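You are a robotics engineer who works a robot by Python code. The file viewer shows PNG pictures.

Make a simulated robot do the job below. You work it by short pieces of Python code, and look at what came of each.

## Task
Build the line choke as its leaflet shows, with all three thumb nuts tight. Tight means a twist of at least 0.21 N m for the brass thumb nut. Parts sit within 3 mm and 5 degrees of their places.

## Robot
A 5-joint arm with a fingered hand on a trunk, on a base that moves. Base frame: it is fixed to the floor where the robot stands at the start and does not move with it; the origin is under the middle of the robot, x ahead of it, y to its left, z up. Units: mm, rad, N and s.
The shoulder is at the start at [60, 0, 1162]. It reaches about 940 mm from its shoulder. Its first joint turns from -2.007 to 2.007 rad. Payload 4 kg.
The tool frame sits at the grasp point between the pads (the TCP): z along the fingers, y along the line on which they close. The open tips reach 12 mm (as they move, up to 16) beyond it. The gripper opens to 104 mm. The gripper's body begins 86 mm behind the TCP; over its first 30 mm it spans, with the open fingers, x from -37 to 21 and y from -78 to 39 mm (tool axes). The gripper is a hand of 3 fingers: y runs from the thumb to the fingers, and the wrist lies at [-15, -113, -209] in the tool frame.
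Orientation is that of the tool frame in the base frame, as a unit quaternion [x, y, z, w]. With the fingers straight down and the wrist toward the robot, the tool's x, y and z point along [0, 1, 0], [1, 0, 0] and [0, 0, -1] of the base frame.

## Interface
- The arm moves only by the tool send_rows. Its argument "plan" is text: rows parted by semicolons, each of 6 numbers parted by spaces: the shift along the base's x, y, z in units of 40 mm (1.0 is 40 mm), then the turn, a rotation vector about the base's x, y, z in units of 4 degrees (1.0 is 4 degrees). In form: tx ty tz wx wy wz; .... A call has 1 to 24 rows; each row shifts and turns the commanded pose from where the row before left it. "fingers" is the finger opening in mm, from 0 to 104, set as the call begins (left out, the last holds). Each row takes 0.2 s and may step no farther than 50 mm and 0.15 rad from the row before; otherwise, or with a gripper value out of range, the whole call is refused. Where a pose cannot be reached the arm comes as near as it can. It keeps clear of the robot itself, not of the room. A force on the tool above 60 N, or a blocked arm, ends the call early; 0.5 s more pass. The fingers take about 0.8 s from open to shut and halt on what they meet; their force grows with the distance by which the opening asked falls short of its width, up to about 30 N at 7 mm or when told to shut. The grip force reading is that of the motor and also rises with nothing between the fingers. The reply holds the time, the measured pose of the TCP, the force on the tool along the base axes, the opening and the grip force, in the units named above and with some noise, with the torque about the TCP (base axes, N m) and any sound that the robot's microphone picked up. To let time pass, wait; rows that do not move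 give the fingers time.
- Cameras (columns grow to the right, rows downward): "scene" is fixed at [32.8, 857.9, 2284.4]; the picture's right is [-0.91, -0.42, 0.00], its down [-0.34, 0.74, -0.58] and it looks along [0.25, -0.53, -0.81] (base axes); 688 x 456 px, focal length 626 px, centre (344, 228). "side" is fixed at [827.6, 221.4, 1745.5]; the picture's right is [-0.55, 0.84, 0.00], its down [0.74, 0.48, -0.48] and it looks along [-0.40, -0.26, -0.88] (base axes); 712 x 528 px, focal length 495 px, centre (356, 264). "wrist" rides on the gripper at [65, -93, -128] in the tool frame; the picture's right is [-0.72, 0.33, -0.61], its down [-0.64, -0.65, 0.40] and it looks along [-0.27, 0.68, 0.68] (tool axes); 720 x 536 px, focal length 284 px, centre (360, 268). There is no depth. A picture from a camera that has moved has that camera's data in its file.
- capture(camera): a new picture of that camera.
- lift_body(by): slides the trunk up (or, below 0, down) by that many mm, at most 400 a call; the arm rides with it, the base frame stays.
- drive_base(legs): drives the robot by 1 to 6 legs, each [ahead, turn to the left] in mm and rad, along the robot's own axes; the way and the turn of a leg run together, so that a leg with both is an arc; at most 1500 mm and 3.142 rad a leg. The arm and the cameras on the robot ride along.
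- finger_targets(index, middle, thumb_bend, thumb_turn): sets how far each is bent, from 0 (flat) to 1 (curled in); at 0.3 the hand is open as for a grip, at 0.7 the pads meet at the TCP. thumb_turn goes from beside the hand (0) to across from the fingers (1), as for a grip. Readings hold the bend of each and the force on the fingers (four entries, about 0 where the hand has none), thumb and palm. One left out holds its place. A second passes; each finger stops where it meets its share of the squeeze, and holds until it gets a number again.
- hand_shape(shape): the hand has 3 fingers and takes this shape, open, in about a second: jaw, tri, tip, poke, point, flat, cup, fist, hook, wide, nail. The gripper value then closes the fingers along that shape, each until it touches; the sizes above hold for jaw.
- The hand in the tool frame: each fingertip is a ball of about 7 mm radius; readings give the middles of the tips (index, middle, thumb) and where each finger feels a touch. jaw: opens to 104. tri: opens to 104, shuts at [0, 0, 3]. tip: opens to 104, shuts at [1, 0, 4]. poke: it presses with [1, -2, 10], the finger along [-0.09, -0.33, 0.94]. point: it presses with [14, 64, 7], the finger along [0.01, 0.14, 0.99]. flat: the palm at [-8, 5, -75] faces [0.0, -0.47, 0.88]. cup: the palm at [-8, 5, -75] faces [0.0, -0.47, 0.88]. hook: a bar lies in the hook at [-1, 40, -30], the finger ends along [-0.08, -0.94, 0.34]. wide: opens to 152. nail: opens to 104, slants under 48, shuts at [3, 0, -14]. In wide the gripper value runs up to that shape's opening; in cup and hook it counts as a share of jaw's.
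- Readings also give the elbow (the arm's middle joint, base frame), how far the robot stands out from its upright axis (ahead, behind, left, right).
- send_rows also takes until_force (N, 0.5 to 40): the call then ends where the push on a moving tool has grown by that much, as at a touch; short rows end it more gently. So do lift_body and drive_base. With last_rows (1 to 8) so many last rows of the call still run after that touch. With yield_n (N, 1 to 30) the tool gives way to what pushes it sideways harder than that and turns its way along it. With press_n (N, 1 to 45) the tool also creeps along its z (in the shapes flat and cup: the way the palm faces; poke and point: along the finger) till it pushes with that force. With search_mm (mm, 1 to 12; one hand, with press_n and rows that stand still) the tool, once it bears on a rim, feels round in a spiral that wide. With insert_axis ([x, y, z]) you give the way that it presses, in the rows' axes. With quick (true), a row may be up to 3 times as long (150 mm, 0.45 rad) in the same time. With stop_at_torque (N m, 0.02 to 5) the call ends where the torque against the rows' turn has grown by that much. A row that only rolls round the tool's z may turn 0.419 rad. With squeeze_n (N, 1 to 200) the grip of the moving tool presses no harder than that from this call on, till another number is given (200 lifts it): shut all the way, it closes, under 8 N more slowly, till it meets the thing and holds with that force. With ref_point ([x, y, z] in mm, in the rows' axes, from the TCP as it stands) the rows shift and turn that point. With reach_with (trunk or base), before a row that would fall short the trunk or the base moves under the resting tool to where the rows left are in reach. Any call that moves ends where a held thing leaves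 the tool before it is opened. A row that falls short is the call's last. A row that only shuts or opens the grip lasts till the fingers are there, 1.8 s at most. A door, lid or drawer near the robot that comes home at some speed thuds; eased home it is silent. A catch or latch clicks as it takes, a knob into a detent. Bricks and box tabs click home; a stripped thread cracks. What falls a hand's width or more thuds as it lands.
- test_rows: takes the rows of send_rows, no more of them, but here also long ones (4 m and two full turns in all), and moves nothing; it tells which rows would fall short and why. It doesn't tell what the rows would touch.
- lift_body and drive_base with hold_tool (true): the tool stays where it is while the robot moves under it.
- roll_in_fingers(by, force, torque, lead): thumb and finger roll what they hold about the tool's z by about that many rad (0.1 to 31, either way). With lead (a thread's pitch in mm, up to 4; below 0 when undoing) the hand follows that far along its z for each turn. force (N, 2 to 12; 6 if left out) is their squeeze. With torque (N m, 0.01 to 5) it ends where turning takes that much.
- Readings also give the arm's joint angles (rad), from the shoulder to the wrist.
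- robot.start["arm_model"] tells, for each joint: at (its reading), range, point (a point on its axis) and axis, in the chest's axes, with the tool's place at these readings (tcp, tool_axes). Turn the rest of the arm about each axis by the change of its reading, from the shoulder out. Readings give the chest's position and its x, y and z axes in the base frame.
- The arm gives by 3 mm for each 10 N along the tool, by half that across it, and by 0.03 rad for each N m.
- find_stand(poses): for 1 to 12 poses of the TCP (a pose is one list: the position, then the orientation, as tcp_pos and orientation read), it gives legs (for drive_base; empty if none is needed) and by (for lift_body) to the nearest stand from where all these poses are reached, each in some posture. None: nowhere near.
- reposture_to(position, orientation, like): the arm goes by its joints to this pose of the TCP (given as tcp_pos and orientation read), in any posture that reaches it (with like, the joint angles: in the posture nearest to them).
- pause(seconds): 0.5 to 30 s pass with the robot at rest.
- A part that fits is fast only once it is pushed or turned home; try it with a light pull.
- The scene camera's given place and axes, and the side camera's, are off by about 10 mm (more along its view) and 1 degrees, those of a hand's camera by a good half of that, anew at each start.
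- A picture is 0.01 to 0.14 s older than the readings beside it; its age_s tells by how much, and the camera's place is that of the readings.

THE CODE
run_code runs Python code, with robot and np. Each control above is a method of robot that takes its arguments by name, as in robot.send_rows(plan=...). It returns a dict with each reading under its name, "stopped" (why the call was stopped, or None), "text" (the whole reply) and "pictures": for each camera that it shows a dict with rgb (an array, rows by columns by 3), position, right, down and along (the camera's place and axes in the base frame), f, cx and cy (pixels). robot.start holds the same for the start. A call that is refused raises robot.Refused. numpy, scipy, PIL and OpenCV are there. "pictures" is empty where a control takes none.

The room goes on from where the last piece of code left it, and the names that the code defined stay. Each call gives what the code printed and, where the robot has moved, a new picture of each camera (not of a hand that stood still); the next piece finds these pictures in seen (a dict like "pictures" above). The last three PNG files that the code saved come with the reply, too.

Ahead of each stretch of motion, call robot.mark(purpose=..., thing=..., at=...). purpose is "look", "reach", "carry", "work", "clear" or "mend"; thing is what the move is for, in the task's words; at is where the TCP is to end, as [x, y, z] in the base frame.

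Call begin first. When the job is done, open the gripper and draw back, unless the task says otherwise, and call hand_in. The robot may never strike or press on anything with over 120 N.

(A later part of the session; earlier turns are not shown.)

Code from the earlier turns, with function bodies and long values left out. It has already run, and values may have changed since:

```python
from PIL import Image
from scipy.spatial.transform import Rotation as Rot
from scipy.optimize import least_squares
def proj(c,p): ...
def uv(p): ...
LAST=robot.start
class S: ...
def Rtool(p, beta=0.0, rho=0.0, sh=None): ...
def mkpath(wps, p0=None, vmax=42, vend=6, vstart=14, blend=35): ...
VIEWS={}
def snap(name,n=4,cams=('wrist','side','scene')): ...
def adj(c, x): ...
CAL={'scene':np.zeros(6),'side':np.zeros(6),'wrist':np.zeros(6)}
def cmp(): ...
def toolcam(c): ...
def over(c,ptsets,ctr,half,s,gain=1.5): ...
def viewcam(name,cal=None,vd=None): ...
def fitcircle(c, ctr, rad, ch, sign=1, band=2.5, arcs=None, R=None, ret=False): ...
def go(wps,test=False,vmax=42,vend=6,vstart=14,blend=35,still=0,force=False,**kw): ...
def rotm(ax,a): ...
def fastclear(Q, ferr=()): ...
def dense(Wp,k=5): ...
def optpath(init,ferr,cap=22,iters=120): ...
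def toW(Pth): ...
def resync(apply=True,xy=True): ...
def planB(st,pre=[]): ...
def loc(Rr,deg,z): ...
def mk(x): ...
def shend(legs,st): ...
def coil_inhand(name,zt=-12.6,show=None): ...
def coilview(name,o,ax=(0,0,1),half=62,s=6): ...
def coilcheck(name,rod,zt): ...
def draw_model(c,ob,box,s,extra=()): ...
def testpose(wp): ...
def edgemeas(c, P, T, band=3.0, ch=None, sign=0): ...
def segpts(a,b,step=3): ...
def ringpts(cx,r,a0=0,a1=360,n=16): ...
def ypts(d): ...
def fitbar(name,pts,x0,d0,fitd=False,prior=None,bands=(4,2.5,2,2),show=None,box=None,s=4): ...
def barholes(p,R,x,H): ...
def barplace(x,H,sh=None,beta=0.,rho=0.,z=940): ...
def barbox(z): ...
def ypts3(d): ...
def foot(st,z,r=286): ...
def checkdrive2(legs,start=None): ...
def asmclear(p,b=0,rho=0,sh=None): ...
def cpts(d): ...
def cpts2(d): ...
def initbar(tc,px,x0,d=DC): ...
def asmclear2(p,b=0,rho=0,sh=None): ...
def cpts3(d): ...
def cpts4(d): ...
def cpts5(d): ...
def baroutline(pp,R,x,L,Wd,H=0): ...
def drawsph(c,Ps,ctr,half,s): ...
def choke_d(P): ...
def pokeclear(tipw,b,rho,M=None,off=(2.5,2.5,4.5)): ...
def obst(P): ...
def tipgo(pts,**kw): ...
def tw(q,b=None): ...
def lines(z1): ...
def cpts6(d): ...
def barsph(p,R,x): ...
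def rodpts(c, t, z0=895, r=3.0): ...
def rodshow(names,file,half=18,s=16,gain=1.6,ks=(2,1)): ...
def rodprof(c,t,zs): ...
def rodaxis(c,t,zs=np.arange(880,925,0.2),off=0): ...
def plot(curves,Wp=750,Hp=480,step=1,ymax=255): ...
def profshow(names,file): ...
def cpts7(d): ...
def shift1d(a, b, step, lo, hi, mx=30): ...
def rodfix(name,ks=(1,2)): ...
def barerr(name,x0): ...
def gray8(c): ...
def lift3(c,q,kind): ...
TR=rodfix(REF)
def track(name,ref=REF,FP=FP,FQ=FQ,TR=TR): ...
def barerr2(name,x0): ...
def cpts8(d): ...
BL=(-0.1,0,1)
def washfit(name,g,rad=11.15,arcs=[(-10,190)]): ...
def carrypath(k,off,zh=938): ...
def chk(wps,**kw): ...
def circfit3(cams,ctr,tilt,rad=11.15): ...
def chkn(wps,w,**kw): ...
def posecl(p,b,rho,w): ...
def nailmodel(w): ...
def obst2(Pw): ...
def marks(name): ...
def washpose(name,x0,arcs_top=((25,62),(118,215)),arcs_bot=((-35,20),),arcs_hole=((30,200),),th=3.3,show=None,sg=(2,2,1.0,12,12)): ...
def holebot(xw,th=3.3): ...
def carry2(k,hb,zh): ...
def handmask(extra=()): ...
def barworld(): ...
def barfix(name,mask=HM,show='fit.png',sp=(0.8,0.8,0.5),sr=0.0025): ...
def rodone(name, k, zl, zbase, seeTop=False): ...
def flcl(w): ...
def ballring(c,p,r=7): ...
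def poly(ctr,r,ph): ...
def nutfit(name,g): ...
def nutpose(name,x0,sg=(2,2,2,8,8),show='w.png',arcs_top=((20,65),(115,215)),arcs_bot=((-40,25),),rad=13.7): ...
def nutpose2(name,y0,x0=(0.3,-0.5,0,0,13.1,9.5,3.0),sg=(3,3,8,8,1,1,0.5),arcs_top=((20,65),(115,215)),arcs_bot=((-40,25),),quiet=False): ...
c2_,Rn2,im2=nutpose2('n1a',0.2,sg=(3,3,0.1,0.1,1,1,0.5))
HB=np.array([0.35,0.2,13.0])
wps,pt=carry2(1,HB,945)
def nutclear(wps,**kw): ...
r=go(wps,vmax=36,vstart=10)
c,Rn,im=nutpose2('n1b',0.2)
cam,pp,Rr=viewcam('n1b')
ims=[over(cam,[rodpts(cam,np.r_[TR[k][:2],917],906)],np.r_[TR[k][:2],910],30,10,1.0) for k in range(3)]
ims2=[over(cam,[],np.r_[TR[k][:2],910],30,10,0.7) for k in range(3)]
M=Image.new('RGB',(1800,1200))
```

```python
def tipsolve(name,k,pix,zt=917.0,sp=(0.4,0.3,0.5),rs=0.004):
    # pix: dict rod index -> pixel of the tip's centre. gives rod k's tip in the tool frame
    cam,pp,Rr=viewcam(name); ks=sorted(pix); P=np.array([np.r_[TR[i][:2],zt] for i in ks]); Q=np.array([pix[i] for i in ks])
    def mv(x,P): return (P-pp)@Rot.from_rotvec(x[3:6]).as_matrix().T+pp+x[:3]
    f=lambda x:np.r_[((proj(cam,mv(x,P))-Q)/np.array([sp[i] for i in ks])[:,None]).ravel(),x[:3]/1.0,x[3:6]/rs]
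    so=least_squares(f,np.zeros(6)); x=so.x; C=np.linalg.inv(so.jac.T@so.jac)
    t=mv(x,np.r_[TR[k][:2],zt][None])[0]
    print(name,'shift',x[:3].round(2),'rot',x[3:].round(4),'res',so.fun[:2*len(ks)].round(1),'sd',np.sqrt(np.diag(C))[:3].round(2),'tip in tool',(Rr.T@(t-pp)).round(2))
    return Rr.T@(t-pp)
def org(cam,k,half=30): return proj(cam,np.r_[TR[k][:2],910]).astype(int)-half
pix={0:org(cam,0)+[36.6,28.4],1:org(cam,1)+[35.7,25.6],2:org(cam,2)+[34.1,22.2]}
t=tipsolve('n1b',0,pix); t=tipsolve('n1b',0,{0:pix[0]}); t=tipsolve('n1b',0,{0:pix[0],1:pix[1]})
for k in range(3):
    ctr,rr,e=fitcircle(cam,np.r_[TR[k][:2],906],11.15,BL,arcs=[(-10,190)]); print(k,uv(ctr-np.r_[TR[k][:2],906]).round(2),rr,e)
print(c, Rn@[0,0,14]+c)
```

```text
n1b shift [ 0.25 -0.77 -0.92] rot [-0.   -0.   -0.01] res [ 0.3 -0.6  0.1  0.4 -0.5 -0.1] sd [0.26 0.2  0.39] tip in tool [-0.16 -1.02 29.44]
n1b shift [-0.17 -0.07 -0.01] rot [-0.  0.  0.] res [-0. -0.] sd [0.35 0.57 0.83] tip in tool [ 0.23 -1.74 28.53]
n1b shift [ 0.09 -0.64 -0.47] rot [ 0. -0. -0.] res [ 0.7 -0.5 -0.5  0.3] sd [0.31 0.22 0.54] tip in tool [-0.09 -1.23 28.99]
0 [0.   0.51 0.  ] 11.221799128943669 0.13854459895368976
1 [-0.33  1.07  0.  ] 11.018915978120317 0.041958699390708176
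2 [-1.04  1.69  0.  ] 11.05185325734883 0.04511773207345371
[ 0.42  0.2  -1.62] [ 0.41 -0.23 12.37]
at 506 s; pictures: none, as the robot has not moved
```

```python
d=S.R@np.array([-0.4,-0.7,0]); p=S.p+d+[0,0,-14.3]
r=go([(*p,0,0)],vmax=7,vstart=5,vend=3)
o=snap('n1c',6); c,Rn,im=nutpose2('n1c',0.2); 
cam,pp,Rr=viewcam('n1c'); print(pp,S.p)
ims=[over(cam,[rodpts(cam,np.r_[TR[k][:2],917],906)],np.r_[TR[k][:2],910],30,10,1.0) for k in range(3)]
M=Image.new('RGB',(1800,600))
for k in range(3): M.paste(ims[k],(600*k,0))
M.save('a.png'); im.save('w.png')
for k in range(3):
    ctr,rr,e=fitcircle(cam,np.r_[TR[k][:2],906],11.15,BL,arcs=[(-10,190)] if k else [(90,230)]); print(k,uv(ctr-np.r_[TR[k][:2],906]).round(2),rr,e)
```

```text
t 506.9 tcp [428.8, -236.4, 931.1] cmd [ 428.6 -235.2  930.7] F [0.8, 0.0, -0.3] T [-0.02, 0.01, -0.03] w 19.7 g 6.8 [4.2, 0.1, 0.1, 0.0, 4.2, 0.0]
   > touch: [[0.1, 13.7, 4.1], -, [0.2, -13.4, 2.4]]
   > stops so far: 1
n1c nut x,z,tiltx,tilty,rad,h,rh [ 0.2   0.43  3.04  1.93 13.79  9.24  2.79] sd [0.07 0.09 0.87 0.46 0.08 0.17 0.05] med 0.25
[ 428.71 -236.1   930.63] [ 428.58 -235.17  930.7 ]
0 [ 0.55 -0.73  0.  ] 11.199811335575289 0.1426842437249789
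1 [0.24 0.2  0.  ] 11.071603530048264 0.05127267942929148
2 [-0.24  1.    0.  ] 11.048902251320312 0.03376345467340247
at 507 s; pictures: scene, wrist, side, a.png, w.png
```

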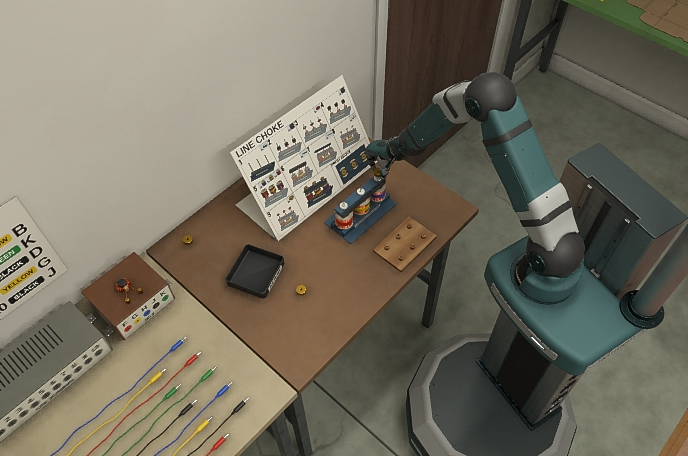

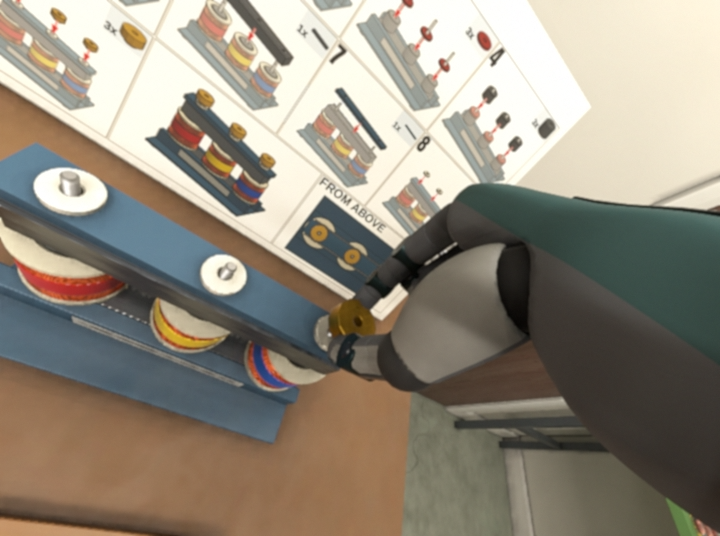

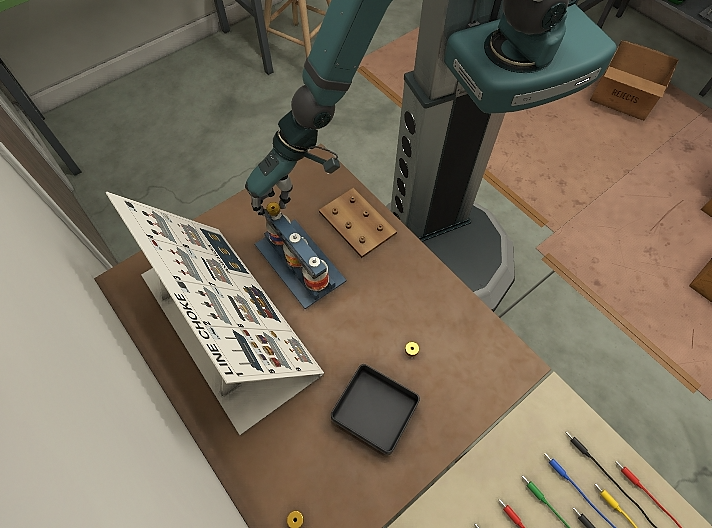

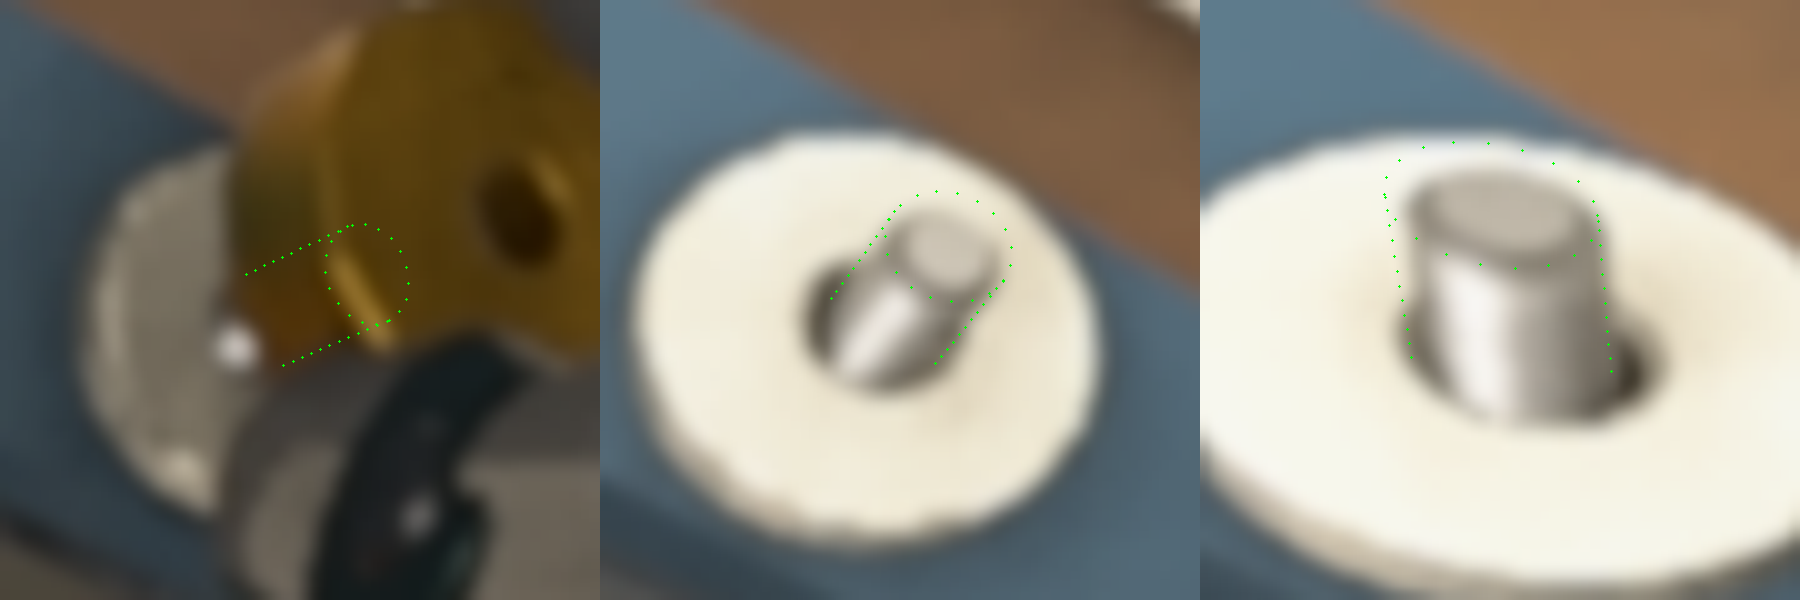

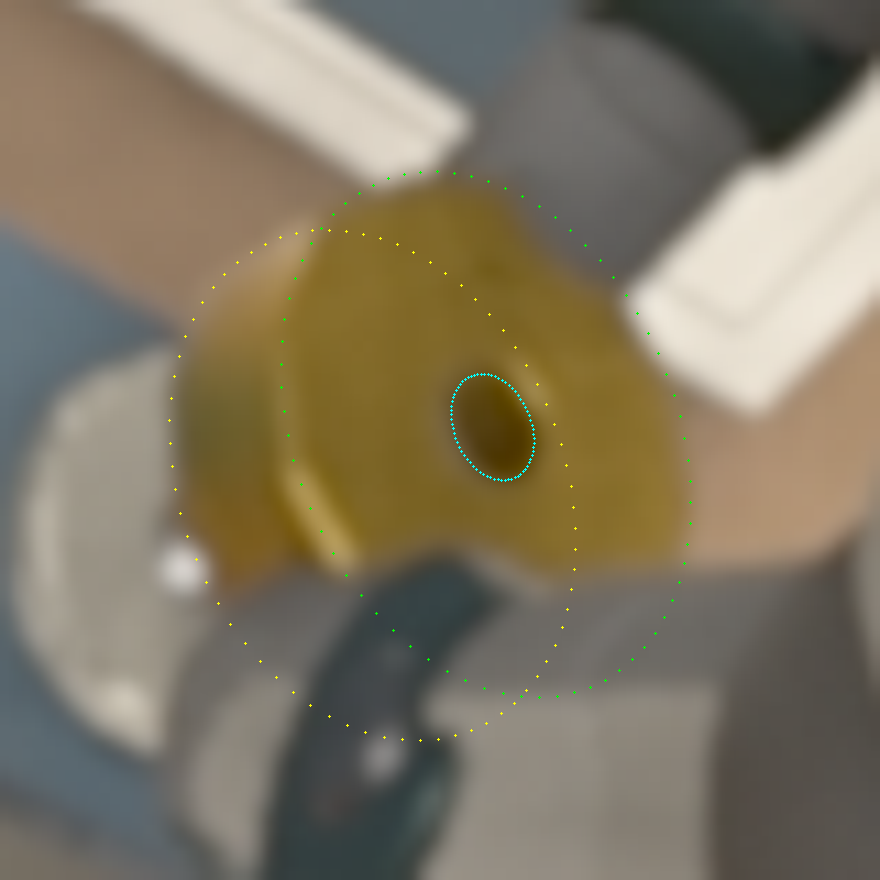

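```python
print(LAST['text'])
pix={1:org(cam,1)+[34.6,25.3],2:org(cam,2)+[30.3,21.3]}
t=tipsolve('n1c',0,pix)
c,Rn,im=nutpose2('n1c',0.0,arcs_top=((20,55),(135,200)),x0=(0.3,-0.5,0,0,13.4,9.5,2.8),sg=(3,3,8,8,0.05,0.2,0.2)); im.save('w.png')
c,Rn,im=nutpose2('n1b',0.2,arcs_top=((20,55),(135,200)),x0=(0.3,-0.5,0,0,13.4,9.5,2.8),sg=(3,3,8,8,0.05,0.2,0.2))
sd=adj(o['side'],CAL['side']); sb=adj(VIEWS['n1b']['side'],CAL['side'])
M=Image.new('RGB',(1600,800)); M.paste(over(sb,[],np.r_[TR[0][:2],925],25,16,1.3),(0,0)); M.paste(over(sd,[],np.r_[TR[0][:2],925],25,16,1.3),(800,0)); M.save('a.png')
```

```text
time_s: 506.9
tcp_pos: [428.8, -236.4, 931.1]
orientation: [0.863, 0.505, -0.003, 0.0]
ft_force: [0.8, 0.0, -0.3]
ft_torque: [-0.02, 0.01, -0.03]
width: 19.7
gripper_force: 6.8
shape: tip
bend: [0.63, 1.0, 0.63, 1.0]
finger forces: [4.2, 0.1, 0.1, 0.0, 4.2, 0.0]
fingertips: [[0.4, 14.9, 4.0], [-8.9, -3.0, -58.0], [0.1, -16.4, 4.0]]
touch: [[0.1, 13.7, 4.1], -, [0.2, -13.4, 2.4]]
joint angles: [1.503, 0.714, 0.0, 1.932, 0.0, -0.148, -0.009]
elbow: [150.3, -92.2, 1435.7]
joints allow a turn about the tool's z of: [0.0, 0.0]
trunk travel left (down, up): [-714.0, 276.0]
robot x, y, heading: [-101.3, -14.3, 0.983]
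stands out: [286.0, 286.0, 326.0, 607.0]
chest position: [-102.1, -19.0, 1200.5]
chest axes: [[0.5542, 0.8324, 0.0], [-0.8324, 0.5542, 0.0001], [0.0001, -0.0001, 1.0]]
stops so far: 1
n1c shift [-0.13 -0.04 -0.7 ] rot [-0.  0. -0.] res [ 0.3 -0.2 -0.4  0.2] sd [0.37 0.17 0.52] tip in tool [ 1.26 -0.45 14.32]
n1c nut x,z,tiltx,tilty,rad,h,rh [ 0.55  0.09 -3.85  1.13 13.4   9.51  2.63] sd [0.06 0.09 1.06 0.5  0.04 0.14 0.06] med 0.21
n1b nut x,z,tiltx,tilty,rad,h,rh [ 0.38 -1.6   1.6   0.27 13.39  9.43  2.81] sd [0.06 0.08 0.92 0.5  0.04 0.13 0.05] med 0.19
at 507 s; pictures: w.png, a.png
```

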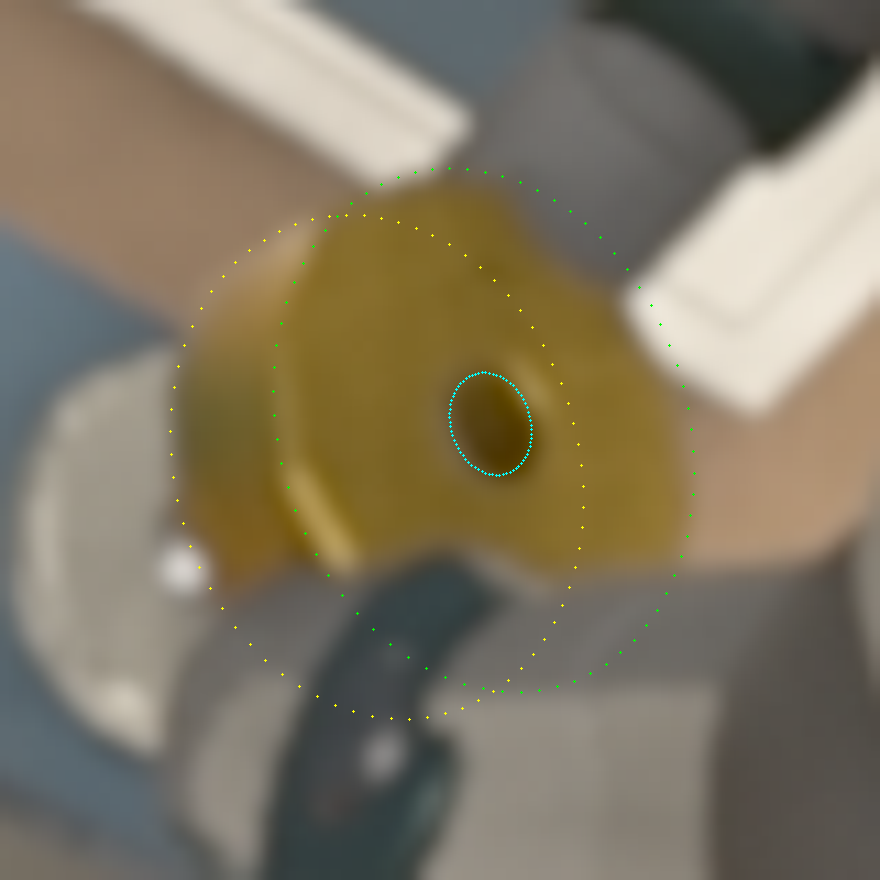

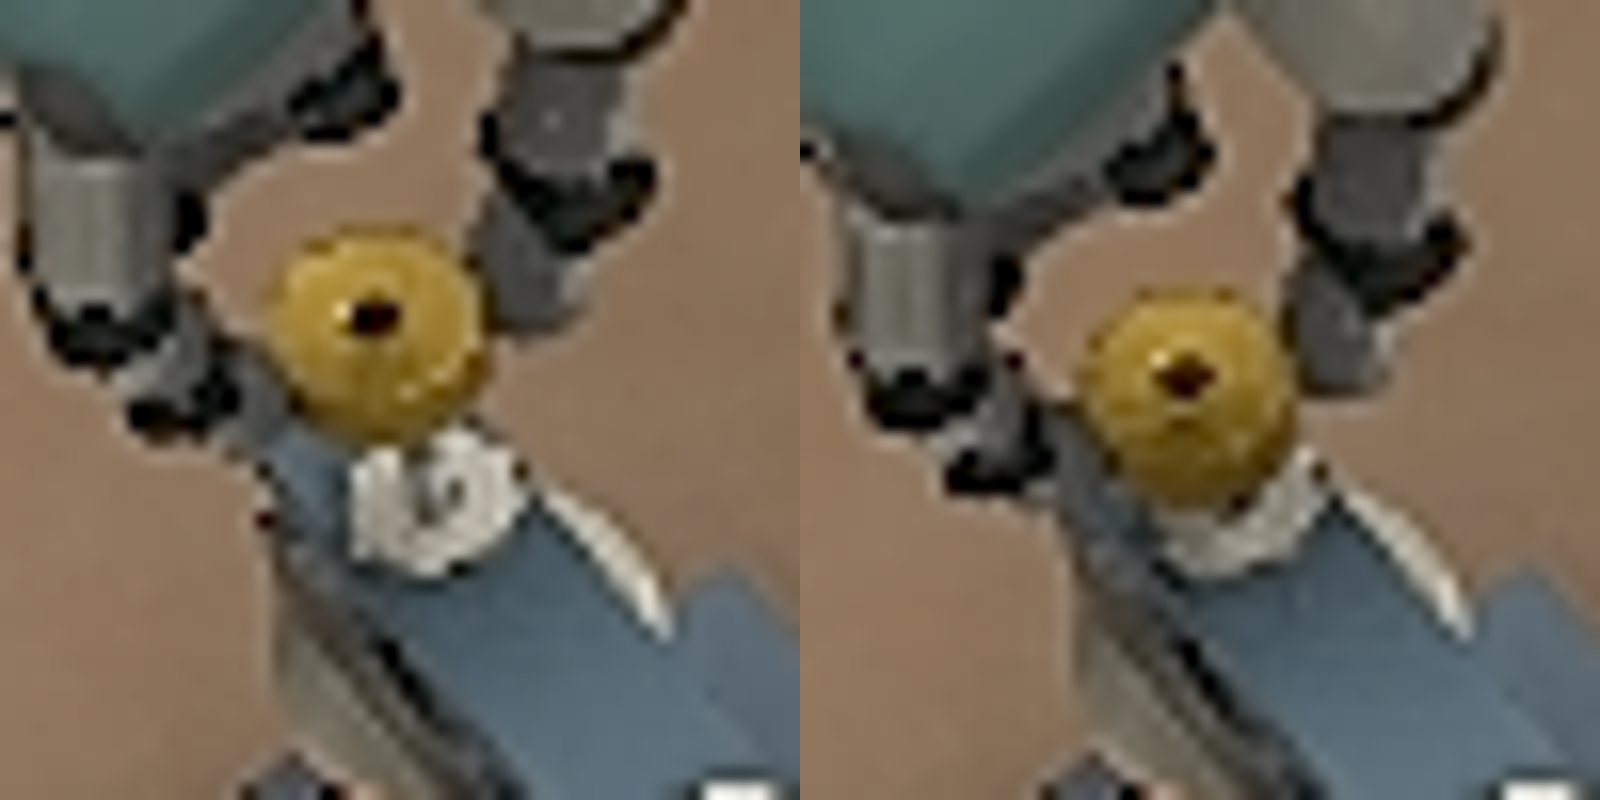

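```python
robot.mark(purpose='work',thing='brass thumb nut',at=[float(v) for v in np.r_[S.p[:2],920]])
r=robot.roll_in_fingers(by=6.3,force=6,torque=0.1,lead=1.25); print(r['text']); LAST=r
resync()
o=snap('n1d',6)
c,Rn,im=nutpose2('n1d',0.0,arcs_top=((20,55),(135,200)),x0=(0.5,0,0,0,13.4,9.5,2.8),sg=(3,3,0.5,0.5,0.05,0.2,0.2)); im.save('w.png')
cam,pp,Rr=viewcam('n1d'); print(pp,S.p)
ims=[over(cam,[rodpts(cam,np.r_[TR[k][:2],917],906)],np.r_[TR[k][:2],910],30,10,1.0) for k in range(3)]
M=Image.new('RGB',(1800,600))
for k in range(3): M.paste(ims[k],(600*k,0))
M.save('a.png')
```

```text
time_s: 529.3
tcp_pos: [430.3, -236.6, 927.7]
orientation: [0.863, 0.505, -0.003, 0.0]
ft_force: [-0.1, -0.3, 0.7]
ft_torque: [0.01, 0.01, -0.01]
width: 22.5
gripper_force: 0.1
shape: tip
bend: [0.6, 0.96, 0.65, 1.0]
finger forces: [0.3, 0.1, 0.0, 0.0, 0.6, 0.0]
fingertips: [[6.9, 19.4, 4.4], [-9.3, -3.1, -52.7], [-7.2, -19.6, 4.2]]
touch: [-, -, [-2.9, -13.1, 4.4]]
joint angles: [1.503, 0.714, 0.0, 1.932, 0.0, -0.15, -0.01]
elbow: [145.2, -92.5, 1434.2]
trunk travel left (down, up): [-714.0, 276.0]
robot x, y, heading: [-101.3, -14.4, 0.983]
stands out: [286.0, 286.0, 326.0, 608.0]
chest position: [-102.2, -19.0, 1200.5]
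chest axes: [[0.5543, 0.8323, 0.0], [-0.8323, 0.5543, 0.0], [0.0, 0.0, 1.0]]
stops so far: 1
fingers rolled: 6.353
strokes: 11
cmd offset [-0.14 -0.49 -2.07]
n1d nut x,z,tiltx,tilty,rad,h,rh [ 0.78 -1.09  0.37 -4.54 14.35  6.68  3.19] sd [0.14 0.2  0.64 1.01 0.1  0.31 0.12] med 0.21
[ 429.03 -236.56  928.16] [ 428.43 -235.66  928.63]
at 529 s; pictures: scene, wrist, side, w.png, a.png
```

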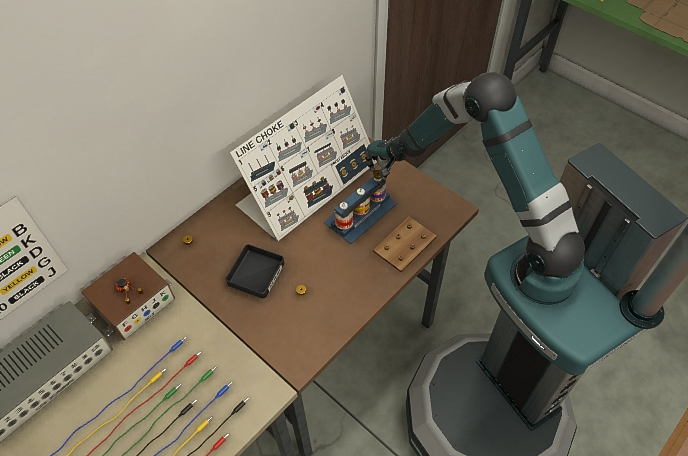

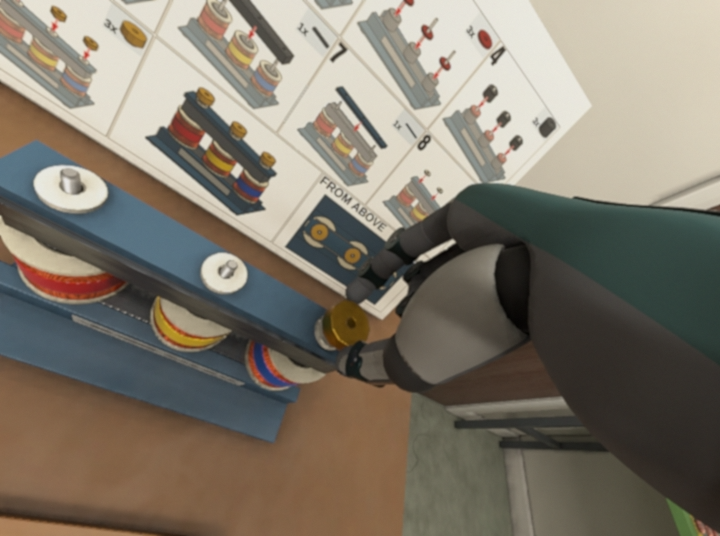

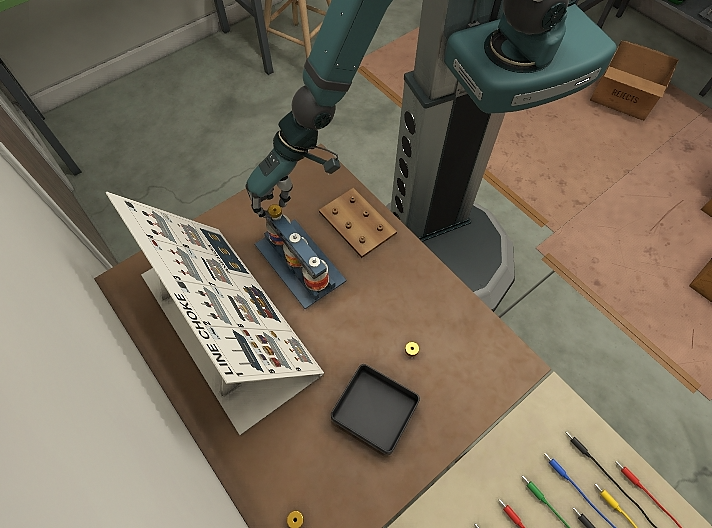

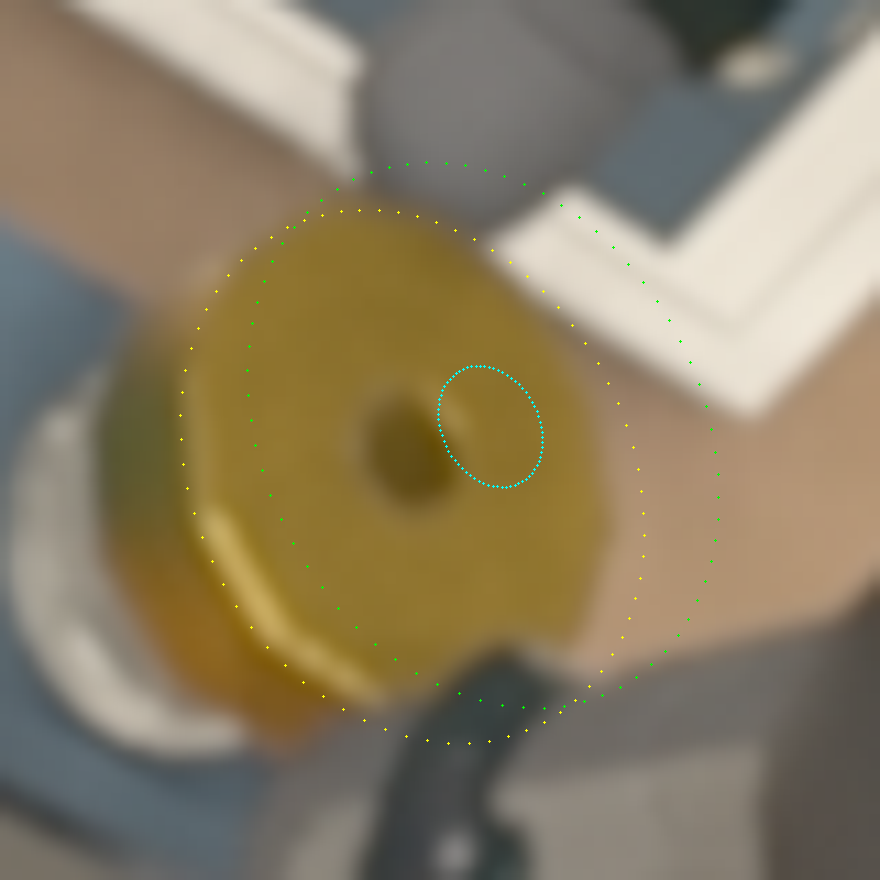

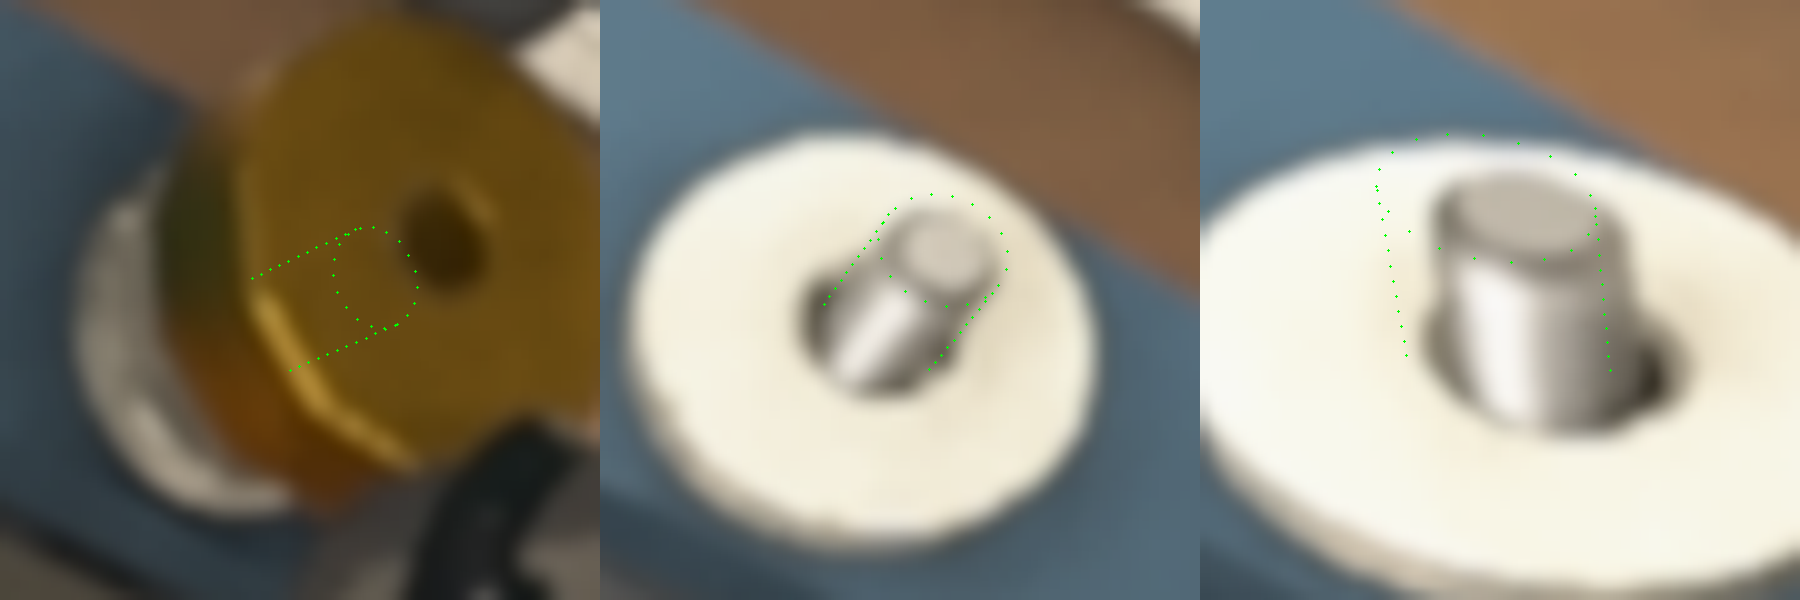

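```python
pix={1:org(cam,1)+[34.5,24.9],2:org(cam,2)+[32.7,21.5]}
t=tipsolve('n1d',0,pix)
for y0 in (-1.0,-0.3):
    c,Rn,im=nutpose2('n1d',y0,arcs_top=((20,215),),x0=(0.8,6,0,0,13.4,9.5,2.8),sg=(3,3,0.5,0.5,0.05,0.2,0.2))
im.save('w.png')
sd=adj(o['side'],CAL['side']); sb=adj(VIEWS['n1c']['side'],CAL['side'])
M=Image.new('RGB',(1600,800)); M.paste(over(sb,[],np.r_[TR[0][:2],925],25,16,1.3),(0,0)); M.paste(over(sd,[],np.r_[TR[0][:2],925],25,16,1.3),(800,0)); M.save('a.png')
```

```text
n1d shift [ 0.81 -0.42 -1.56] rot [-0.  0. -0.] res [ 0.5  0.2 -0.6 -0.2] sd [0.37 0.17 0.52] tip in tool [ 1.6   0.06 12.72]
n1d nut x,z,tiltx,tilty,rad,h,rh [ 2.05  4.01 -0.54 -1.29 13.41  9.31  2.75] sd [0.06 0.09 0.55 0.5  0.04 0.16 0.05] med 0.29
n1d nut x,z,tiltx,tilty,rad,h,rh [ 1.6   4.98 -0.68 -1.53 13.47  9.44  2.77] sd [0.06 0.09 0.59 0.52 0.05 0.15 0.05] med 0.26
at 529 s; pictures: w.png, a.png
```

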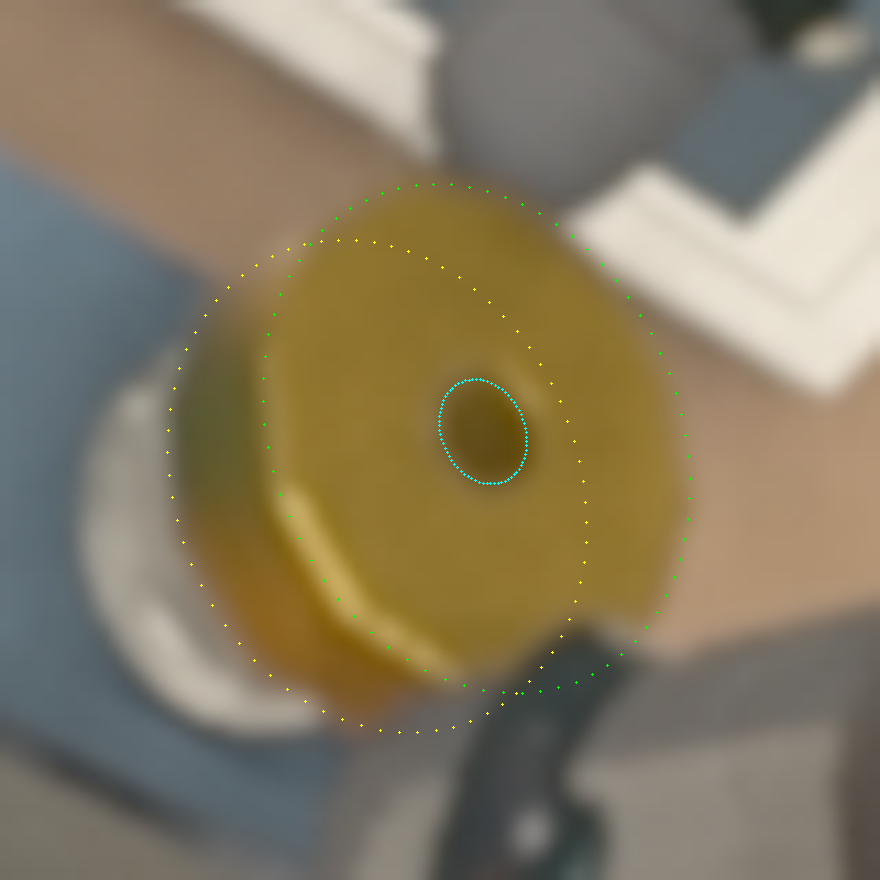

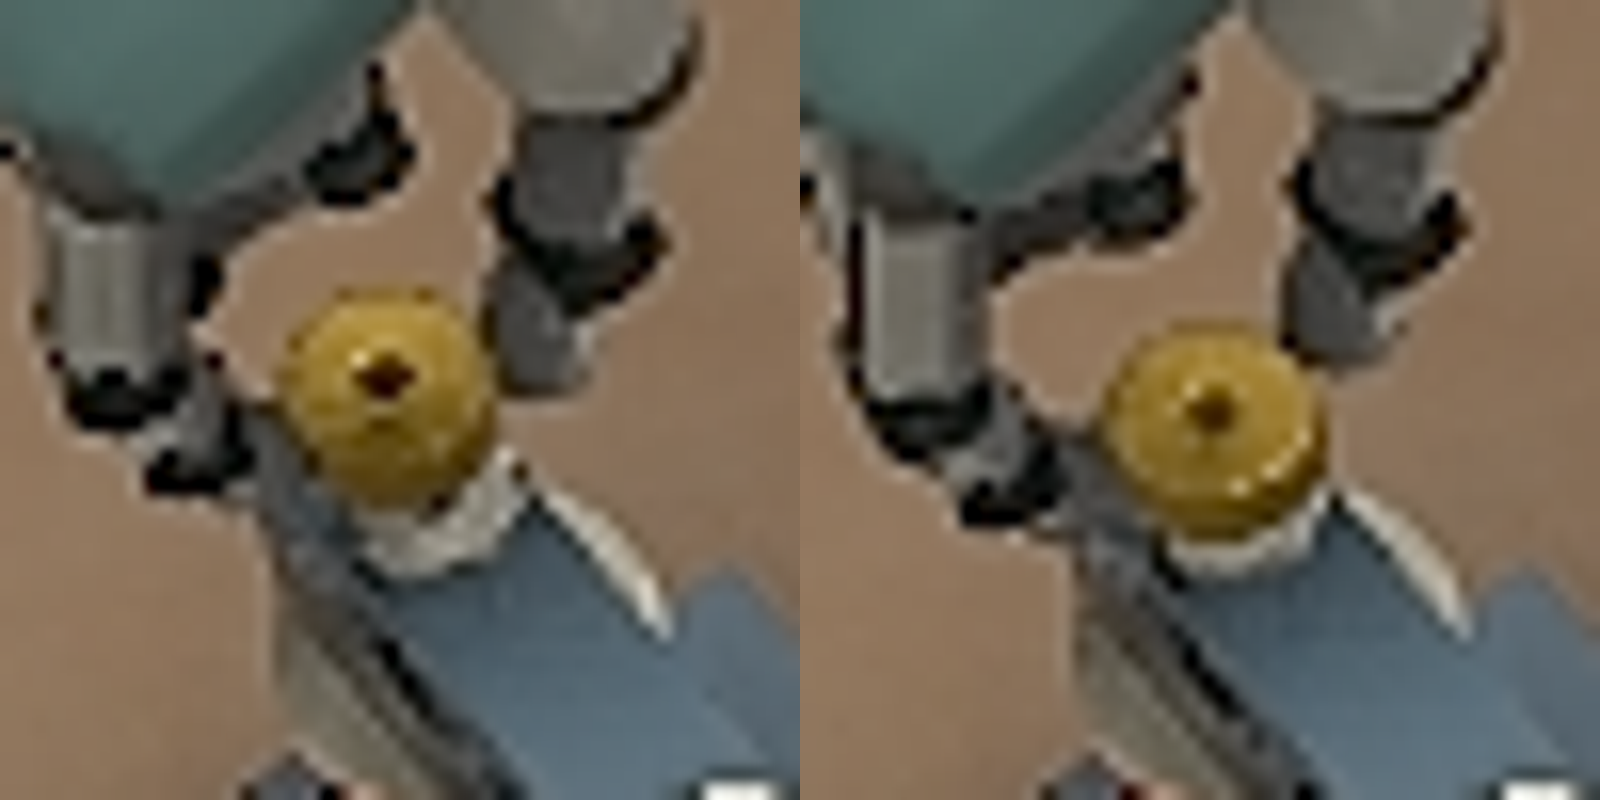

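```python
p=S.p+S.R@np.array([1.1,-0.1,0])+[0,0,-5.5]
r=go([(*p,0,0)],vmax=3,vstart=2,vend=2,fingers=31)
r=robot.roll_in_fingers(by=17,force=7,torque=0.27,lead=1.25); print(r['text']); LAST=r
resync()
def rodmont(name,ks=(0,1,2)):
    cam,pp,Rr=viewcam(name); print(pp,S.p)
    M=Image.new('RGB',(1800,600))
    for k in ks: M.paste(over(cam,[rodpts(cam,np.r_[TR[k][:2],917],906)],np.r_[TR[k][:2],910],30,10,1.0),(600*k,0))
    M.save('a.png'); return cam
o=snap('n1e',6); cam=rodmont('n1e')
c,Rn,im=nutpose2('n1e',0.0,arcs_top=((20,55),(135,200)),x0=(0.5,0,0,0,13.4,9.5,2.8),sg=(3,3,0.5,0.5,0.05,0.2,0.2)); im.save('w.png')
```

```text
t 530.3 tcp [428.7, -234.6, 923.1] cmd [ 428.9 -234.7  923.1] F [-0.2, 0.4, -0.6] T [0.01, 0.02, -0.01] w 31.5 g 0.0 [0.0, 0.1, 0.1, 0.0, 0.0, 0.0]
   > stops so far: 1
time_s: 582.0
tcp_pos: [428.4, -234.0, 920.0]
orientation: [0.863, 0.505, -0.003, 0.001]
ft_force: [0.4, 0.0, -0.9]
mean force: [0.61, -0.36, 0.01]
ft_torque: [-0.02, 0.01, -0.01]
width: 28.0
gripper_force: 0.1
shape: tip
bend: [0.59, 0.94, 0.63, 1.0]
finger forces: [0.1, 0.0, 0.0, 0.0, 0.0, 0.0]
fingertips: [[8.0, 21.6, 4.3], [-8.0, -4.6, -48.9], [-9.5, -19.9, 2.8]]
joint angles: [1.501, 0.735, 0.0, 1.932, 0.0, -0.171, -0.009]
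elbow: [153.9, -94.1, 1427.9]
trunk travel left (down, up): [-714.0, 276.0]
robot x, y, heading: [-101.3, -14.3, 0.983]
stands out: [286.0, 286.0, 326.0, 608.0]
chest position: [-102.1, -19.0, 1200.5]
chest axes: [[0.5542, 0.8324, 0.0], [-0.8324, 0.5542, 0.0001], [0.0001, -0.0001, 1.0]]
stops so far: 1
fingers rolled: 17.0
strokes: 25
cmd offset [-0.15  0.04 -3.07]
[ 428.56 -234.53  920.47] [ 428.74 -234.62  920.07]
n1e nut x,z,tiltx,tilty,rad,h,rh [ 1.19 -1.92 -0.34 -0.87 13.44  9.33  2.74] sd [0.06 0.08 0.56 0.49 0.05 0.17 0.05] med 0.24
at 582 s; pictures: scene, wrist, side, a.png, w.png
```

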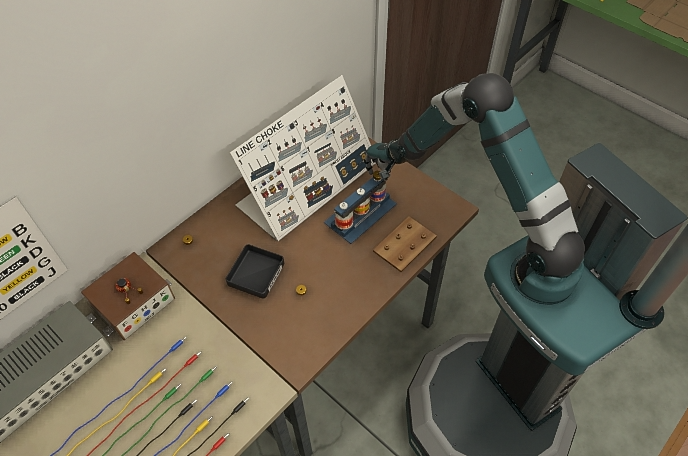

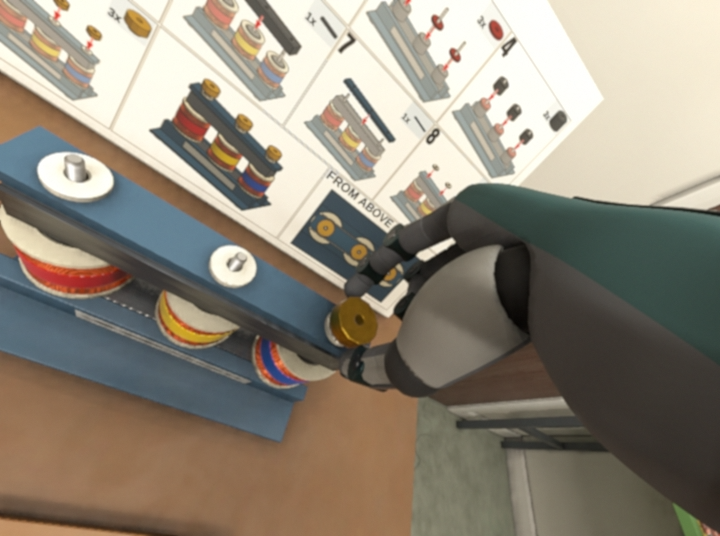

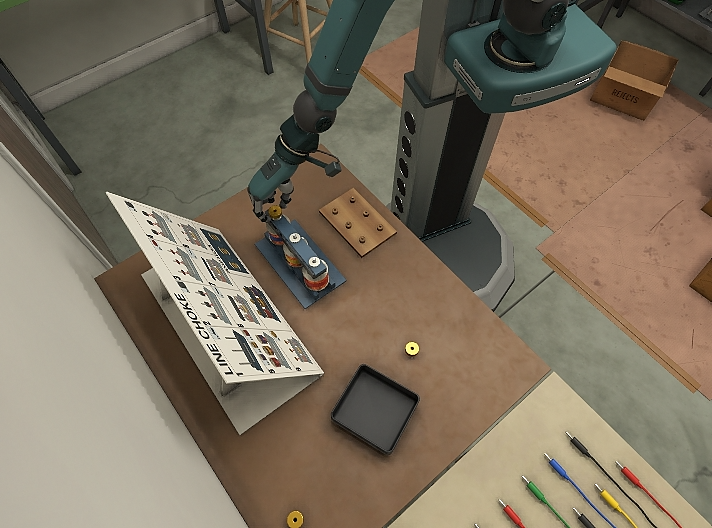

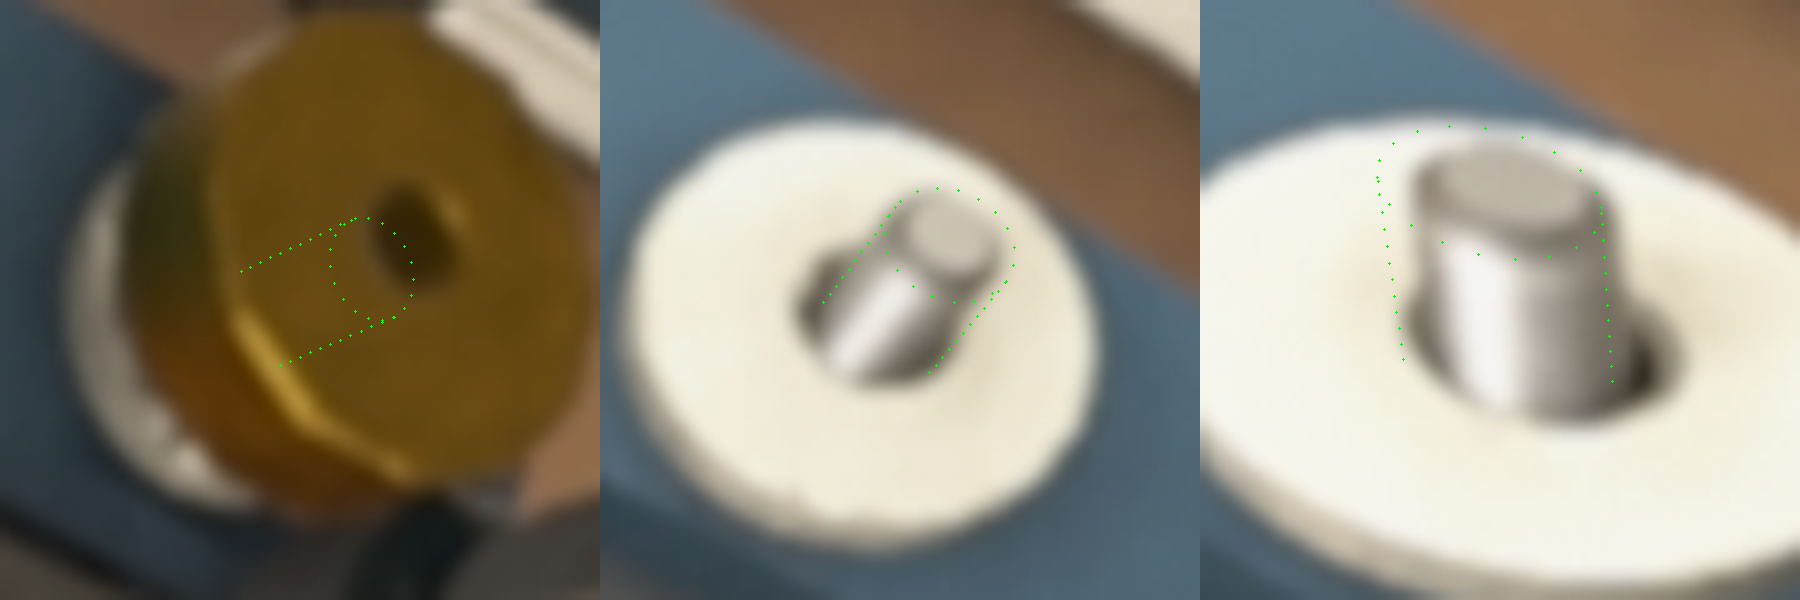

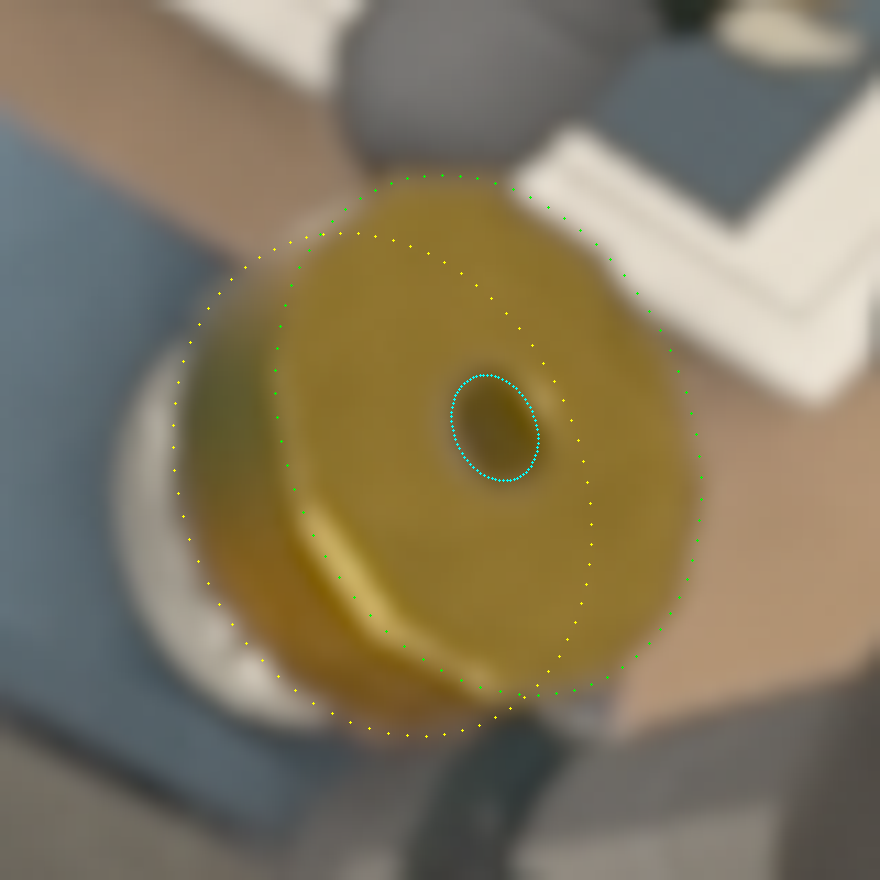

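```python
pix={1:org(cam,1)+[34.7,23.5],2:org(cam,2)+[31.2,18.9]}
t=tipsolve('n1e',0,pix)
# nut against washer, in the picture
def nutwash(name,c,k,arcs=((100,200),)):
    cam,pp,Rr=viewcam(name); nw=pp+Rr@c
    ctr,rr,e=fitcircle(cam,np.r_[nw[:2],906],11.15,BL,arcs=list(arcs)); print(name,'nut',uv(nw).round(2),'washer',uv(ctr).round(2),round(rr,2),round(e,2))
    return nw
for nm,y0,z0 in (('n1d',-0.3,5),('n1e',0.0,-2)):
    c,Rn,im=nutpose2(nm,y0,arcs_top=((20,55),(135,200)),x0=(1.3,z0,0,0,13.4,9.5,2.8),sg=(3,3,0.5,0.5,0.05,0.2,0.2)); nutwash(nm,c,0)
def sidenut(name,k,z):
    sd=adj(VIEWS[name]['side'],CAL['side']); q=proj(sd,np.r_[TR[k][:2],z]); I=np.asarray(sd['rgb'],float); x0,y0=int(q[0])-12,int(q[1])-12
    P=I[y0:y0+25,x0:x0+25]; m=np.clip((P[...,0]+P[...,1])/2-P[...,2]-55,0,15); ys,xs=np.mgrid[:25,:25]
    cc=np.array([(m*xs).sum()/m.sum()+x0+.5,(m*ys).sum()/m.sum()+y0+.5]); dz=proj(sd,np.r_[TR[k][:2],z+1])-q
    print(name,'side centroid',cc.round(2),'height',round(z+(cc-q)@dz/(dz@dz),2),'lat px',round(float(np.cross(dz,cc-q)/np.linalg.norm(dz)),2),'area',round(m.sum()/15,1))
for nm in ('n1b','n1c','n1d','n1e'): sidenut(nm,0,{'n1b':942,'n1c':926}.get(nm,918))
```

```text
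n1e shift [ 0.83  0.01 -0.86] rot [-0.  0. -0.] res [ 0.4  0.  -0.4  0. ] sd [0.37 0.16 0.49] tip in tool [0.45 1.25 4.33]
n1d nut x,z,tiltx,tilty,rad,h,rh [ 1.62  4.99 -0.34 -1.75 13.45  9.45  2.77] sd [0.06 0.09 0.58 0.53 0.05 0.15 0.06] med 0.23
n1d nut [-89.92 481.31 923.17] washer [-88.21 478.8  906.  ] 11.15 0.13
n1e nut x,z,tiltx,tilty,rad,h,rh [ 1.19 -1.92 -0.34 -0.86 13.44  9.34  2.74] sd [0.06 0.08 0.56 0.48 0.05 0.17 0.05] med 0.24
n1e nut [-88.61 480.45 922.39] washer [-88.24 481.1  906.  ] 11.16 0.09
n1b side centroid [272.48 203.79] height 945.56 lat px -1.01 area 100.1
n1c side centroid [273.17 206.34] height 936.86 lat px -0.94 area 68.7
n1d side centroid [275.15 209.7 ] height 924.13 lat px 0.18 area 86.0
n1e side centroid [275.86 210.41] height 921.14 lat px 0.7 area 73.9
at 582 s; pictures: none, as the robot has not moved
```

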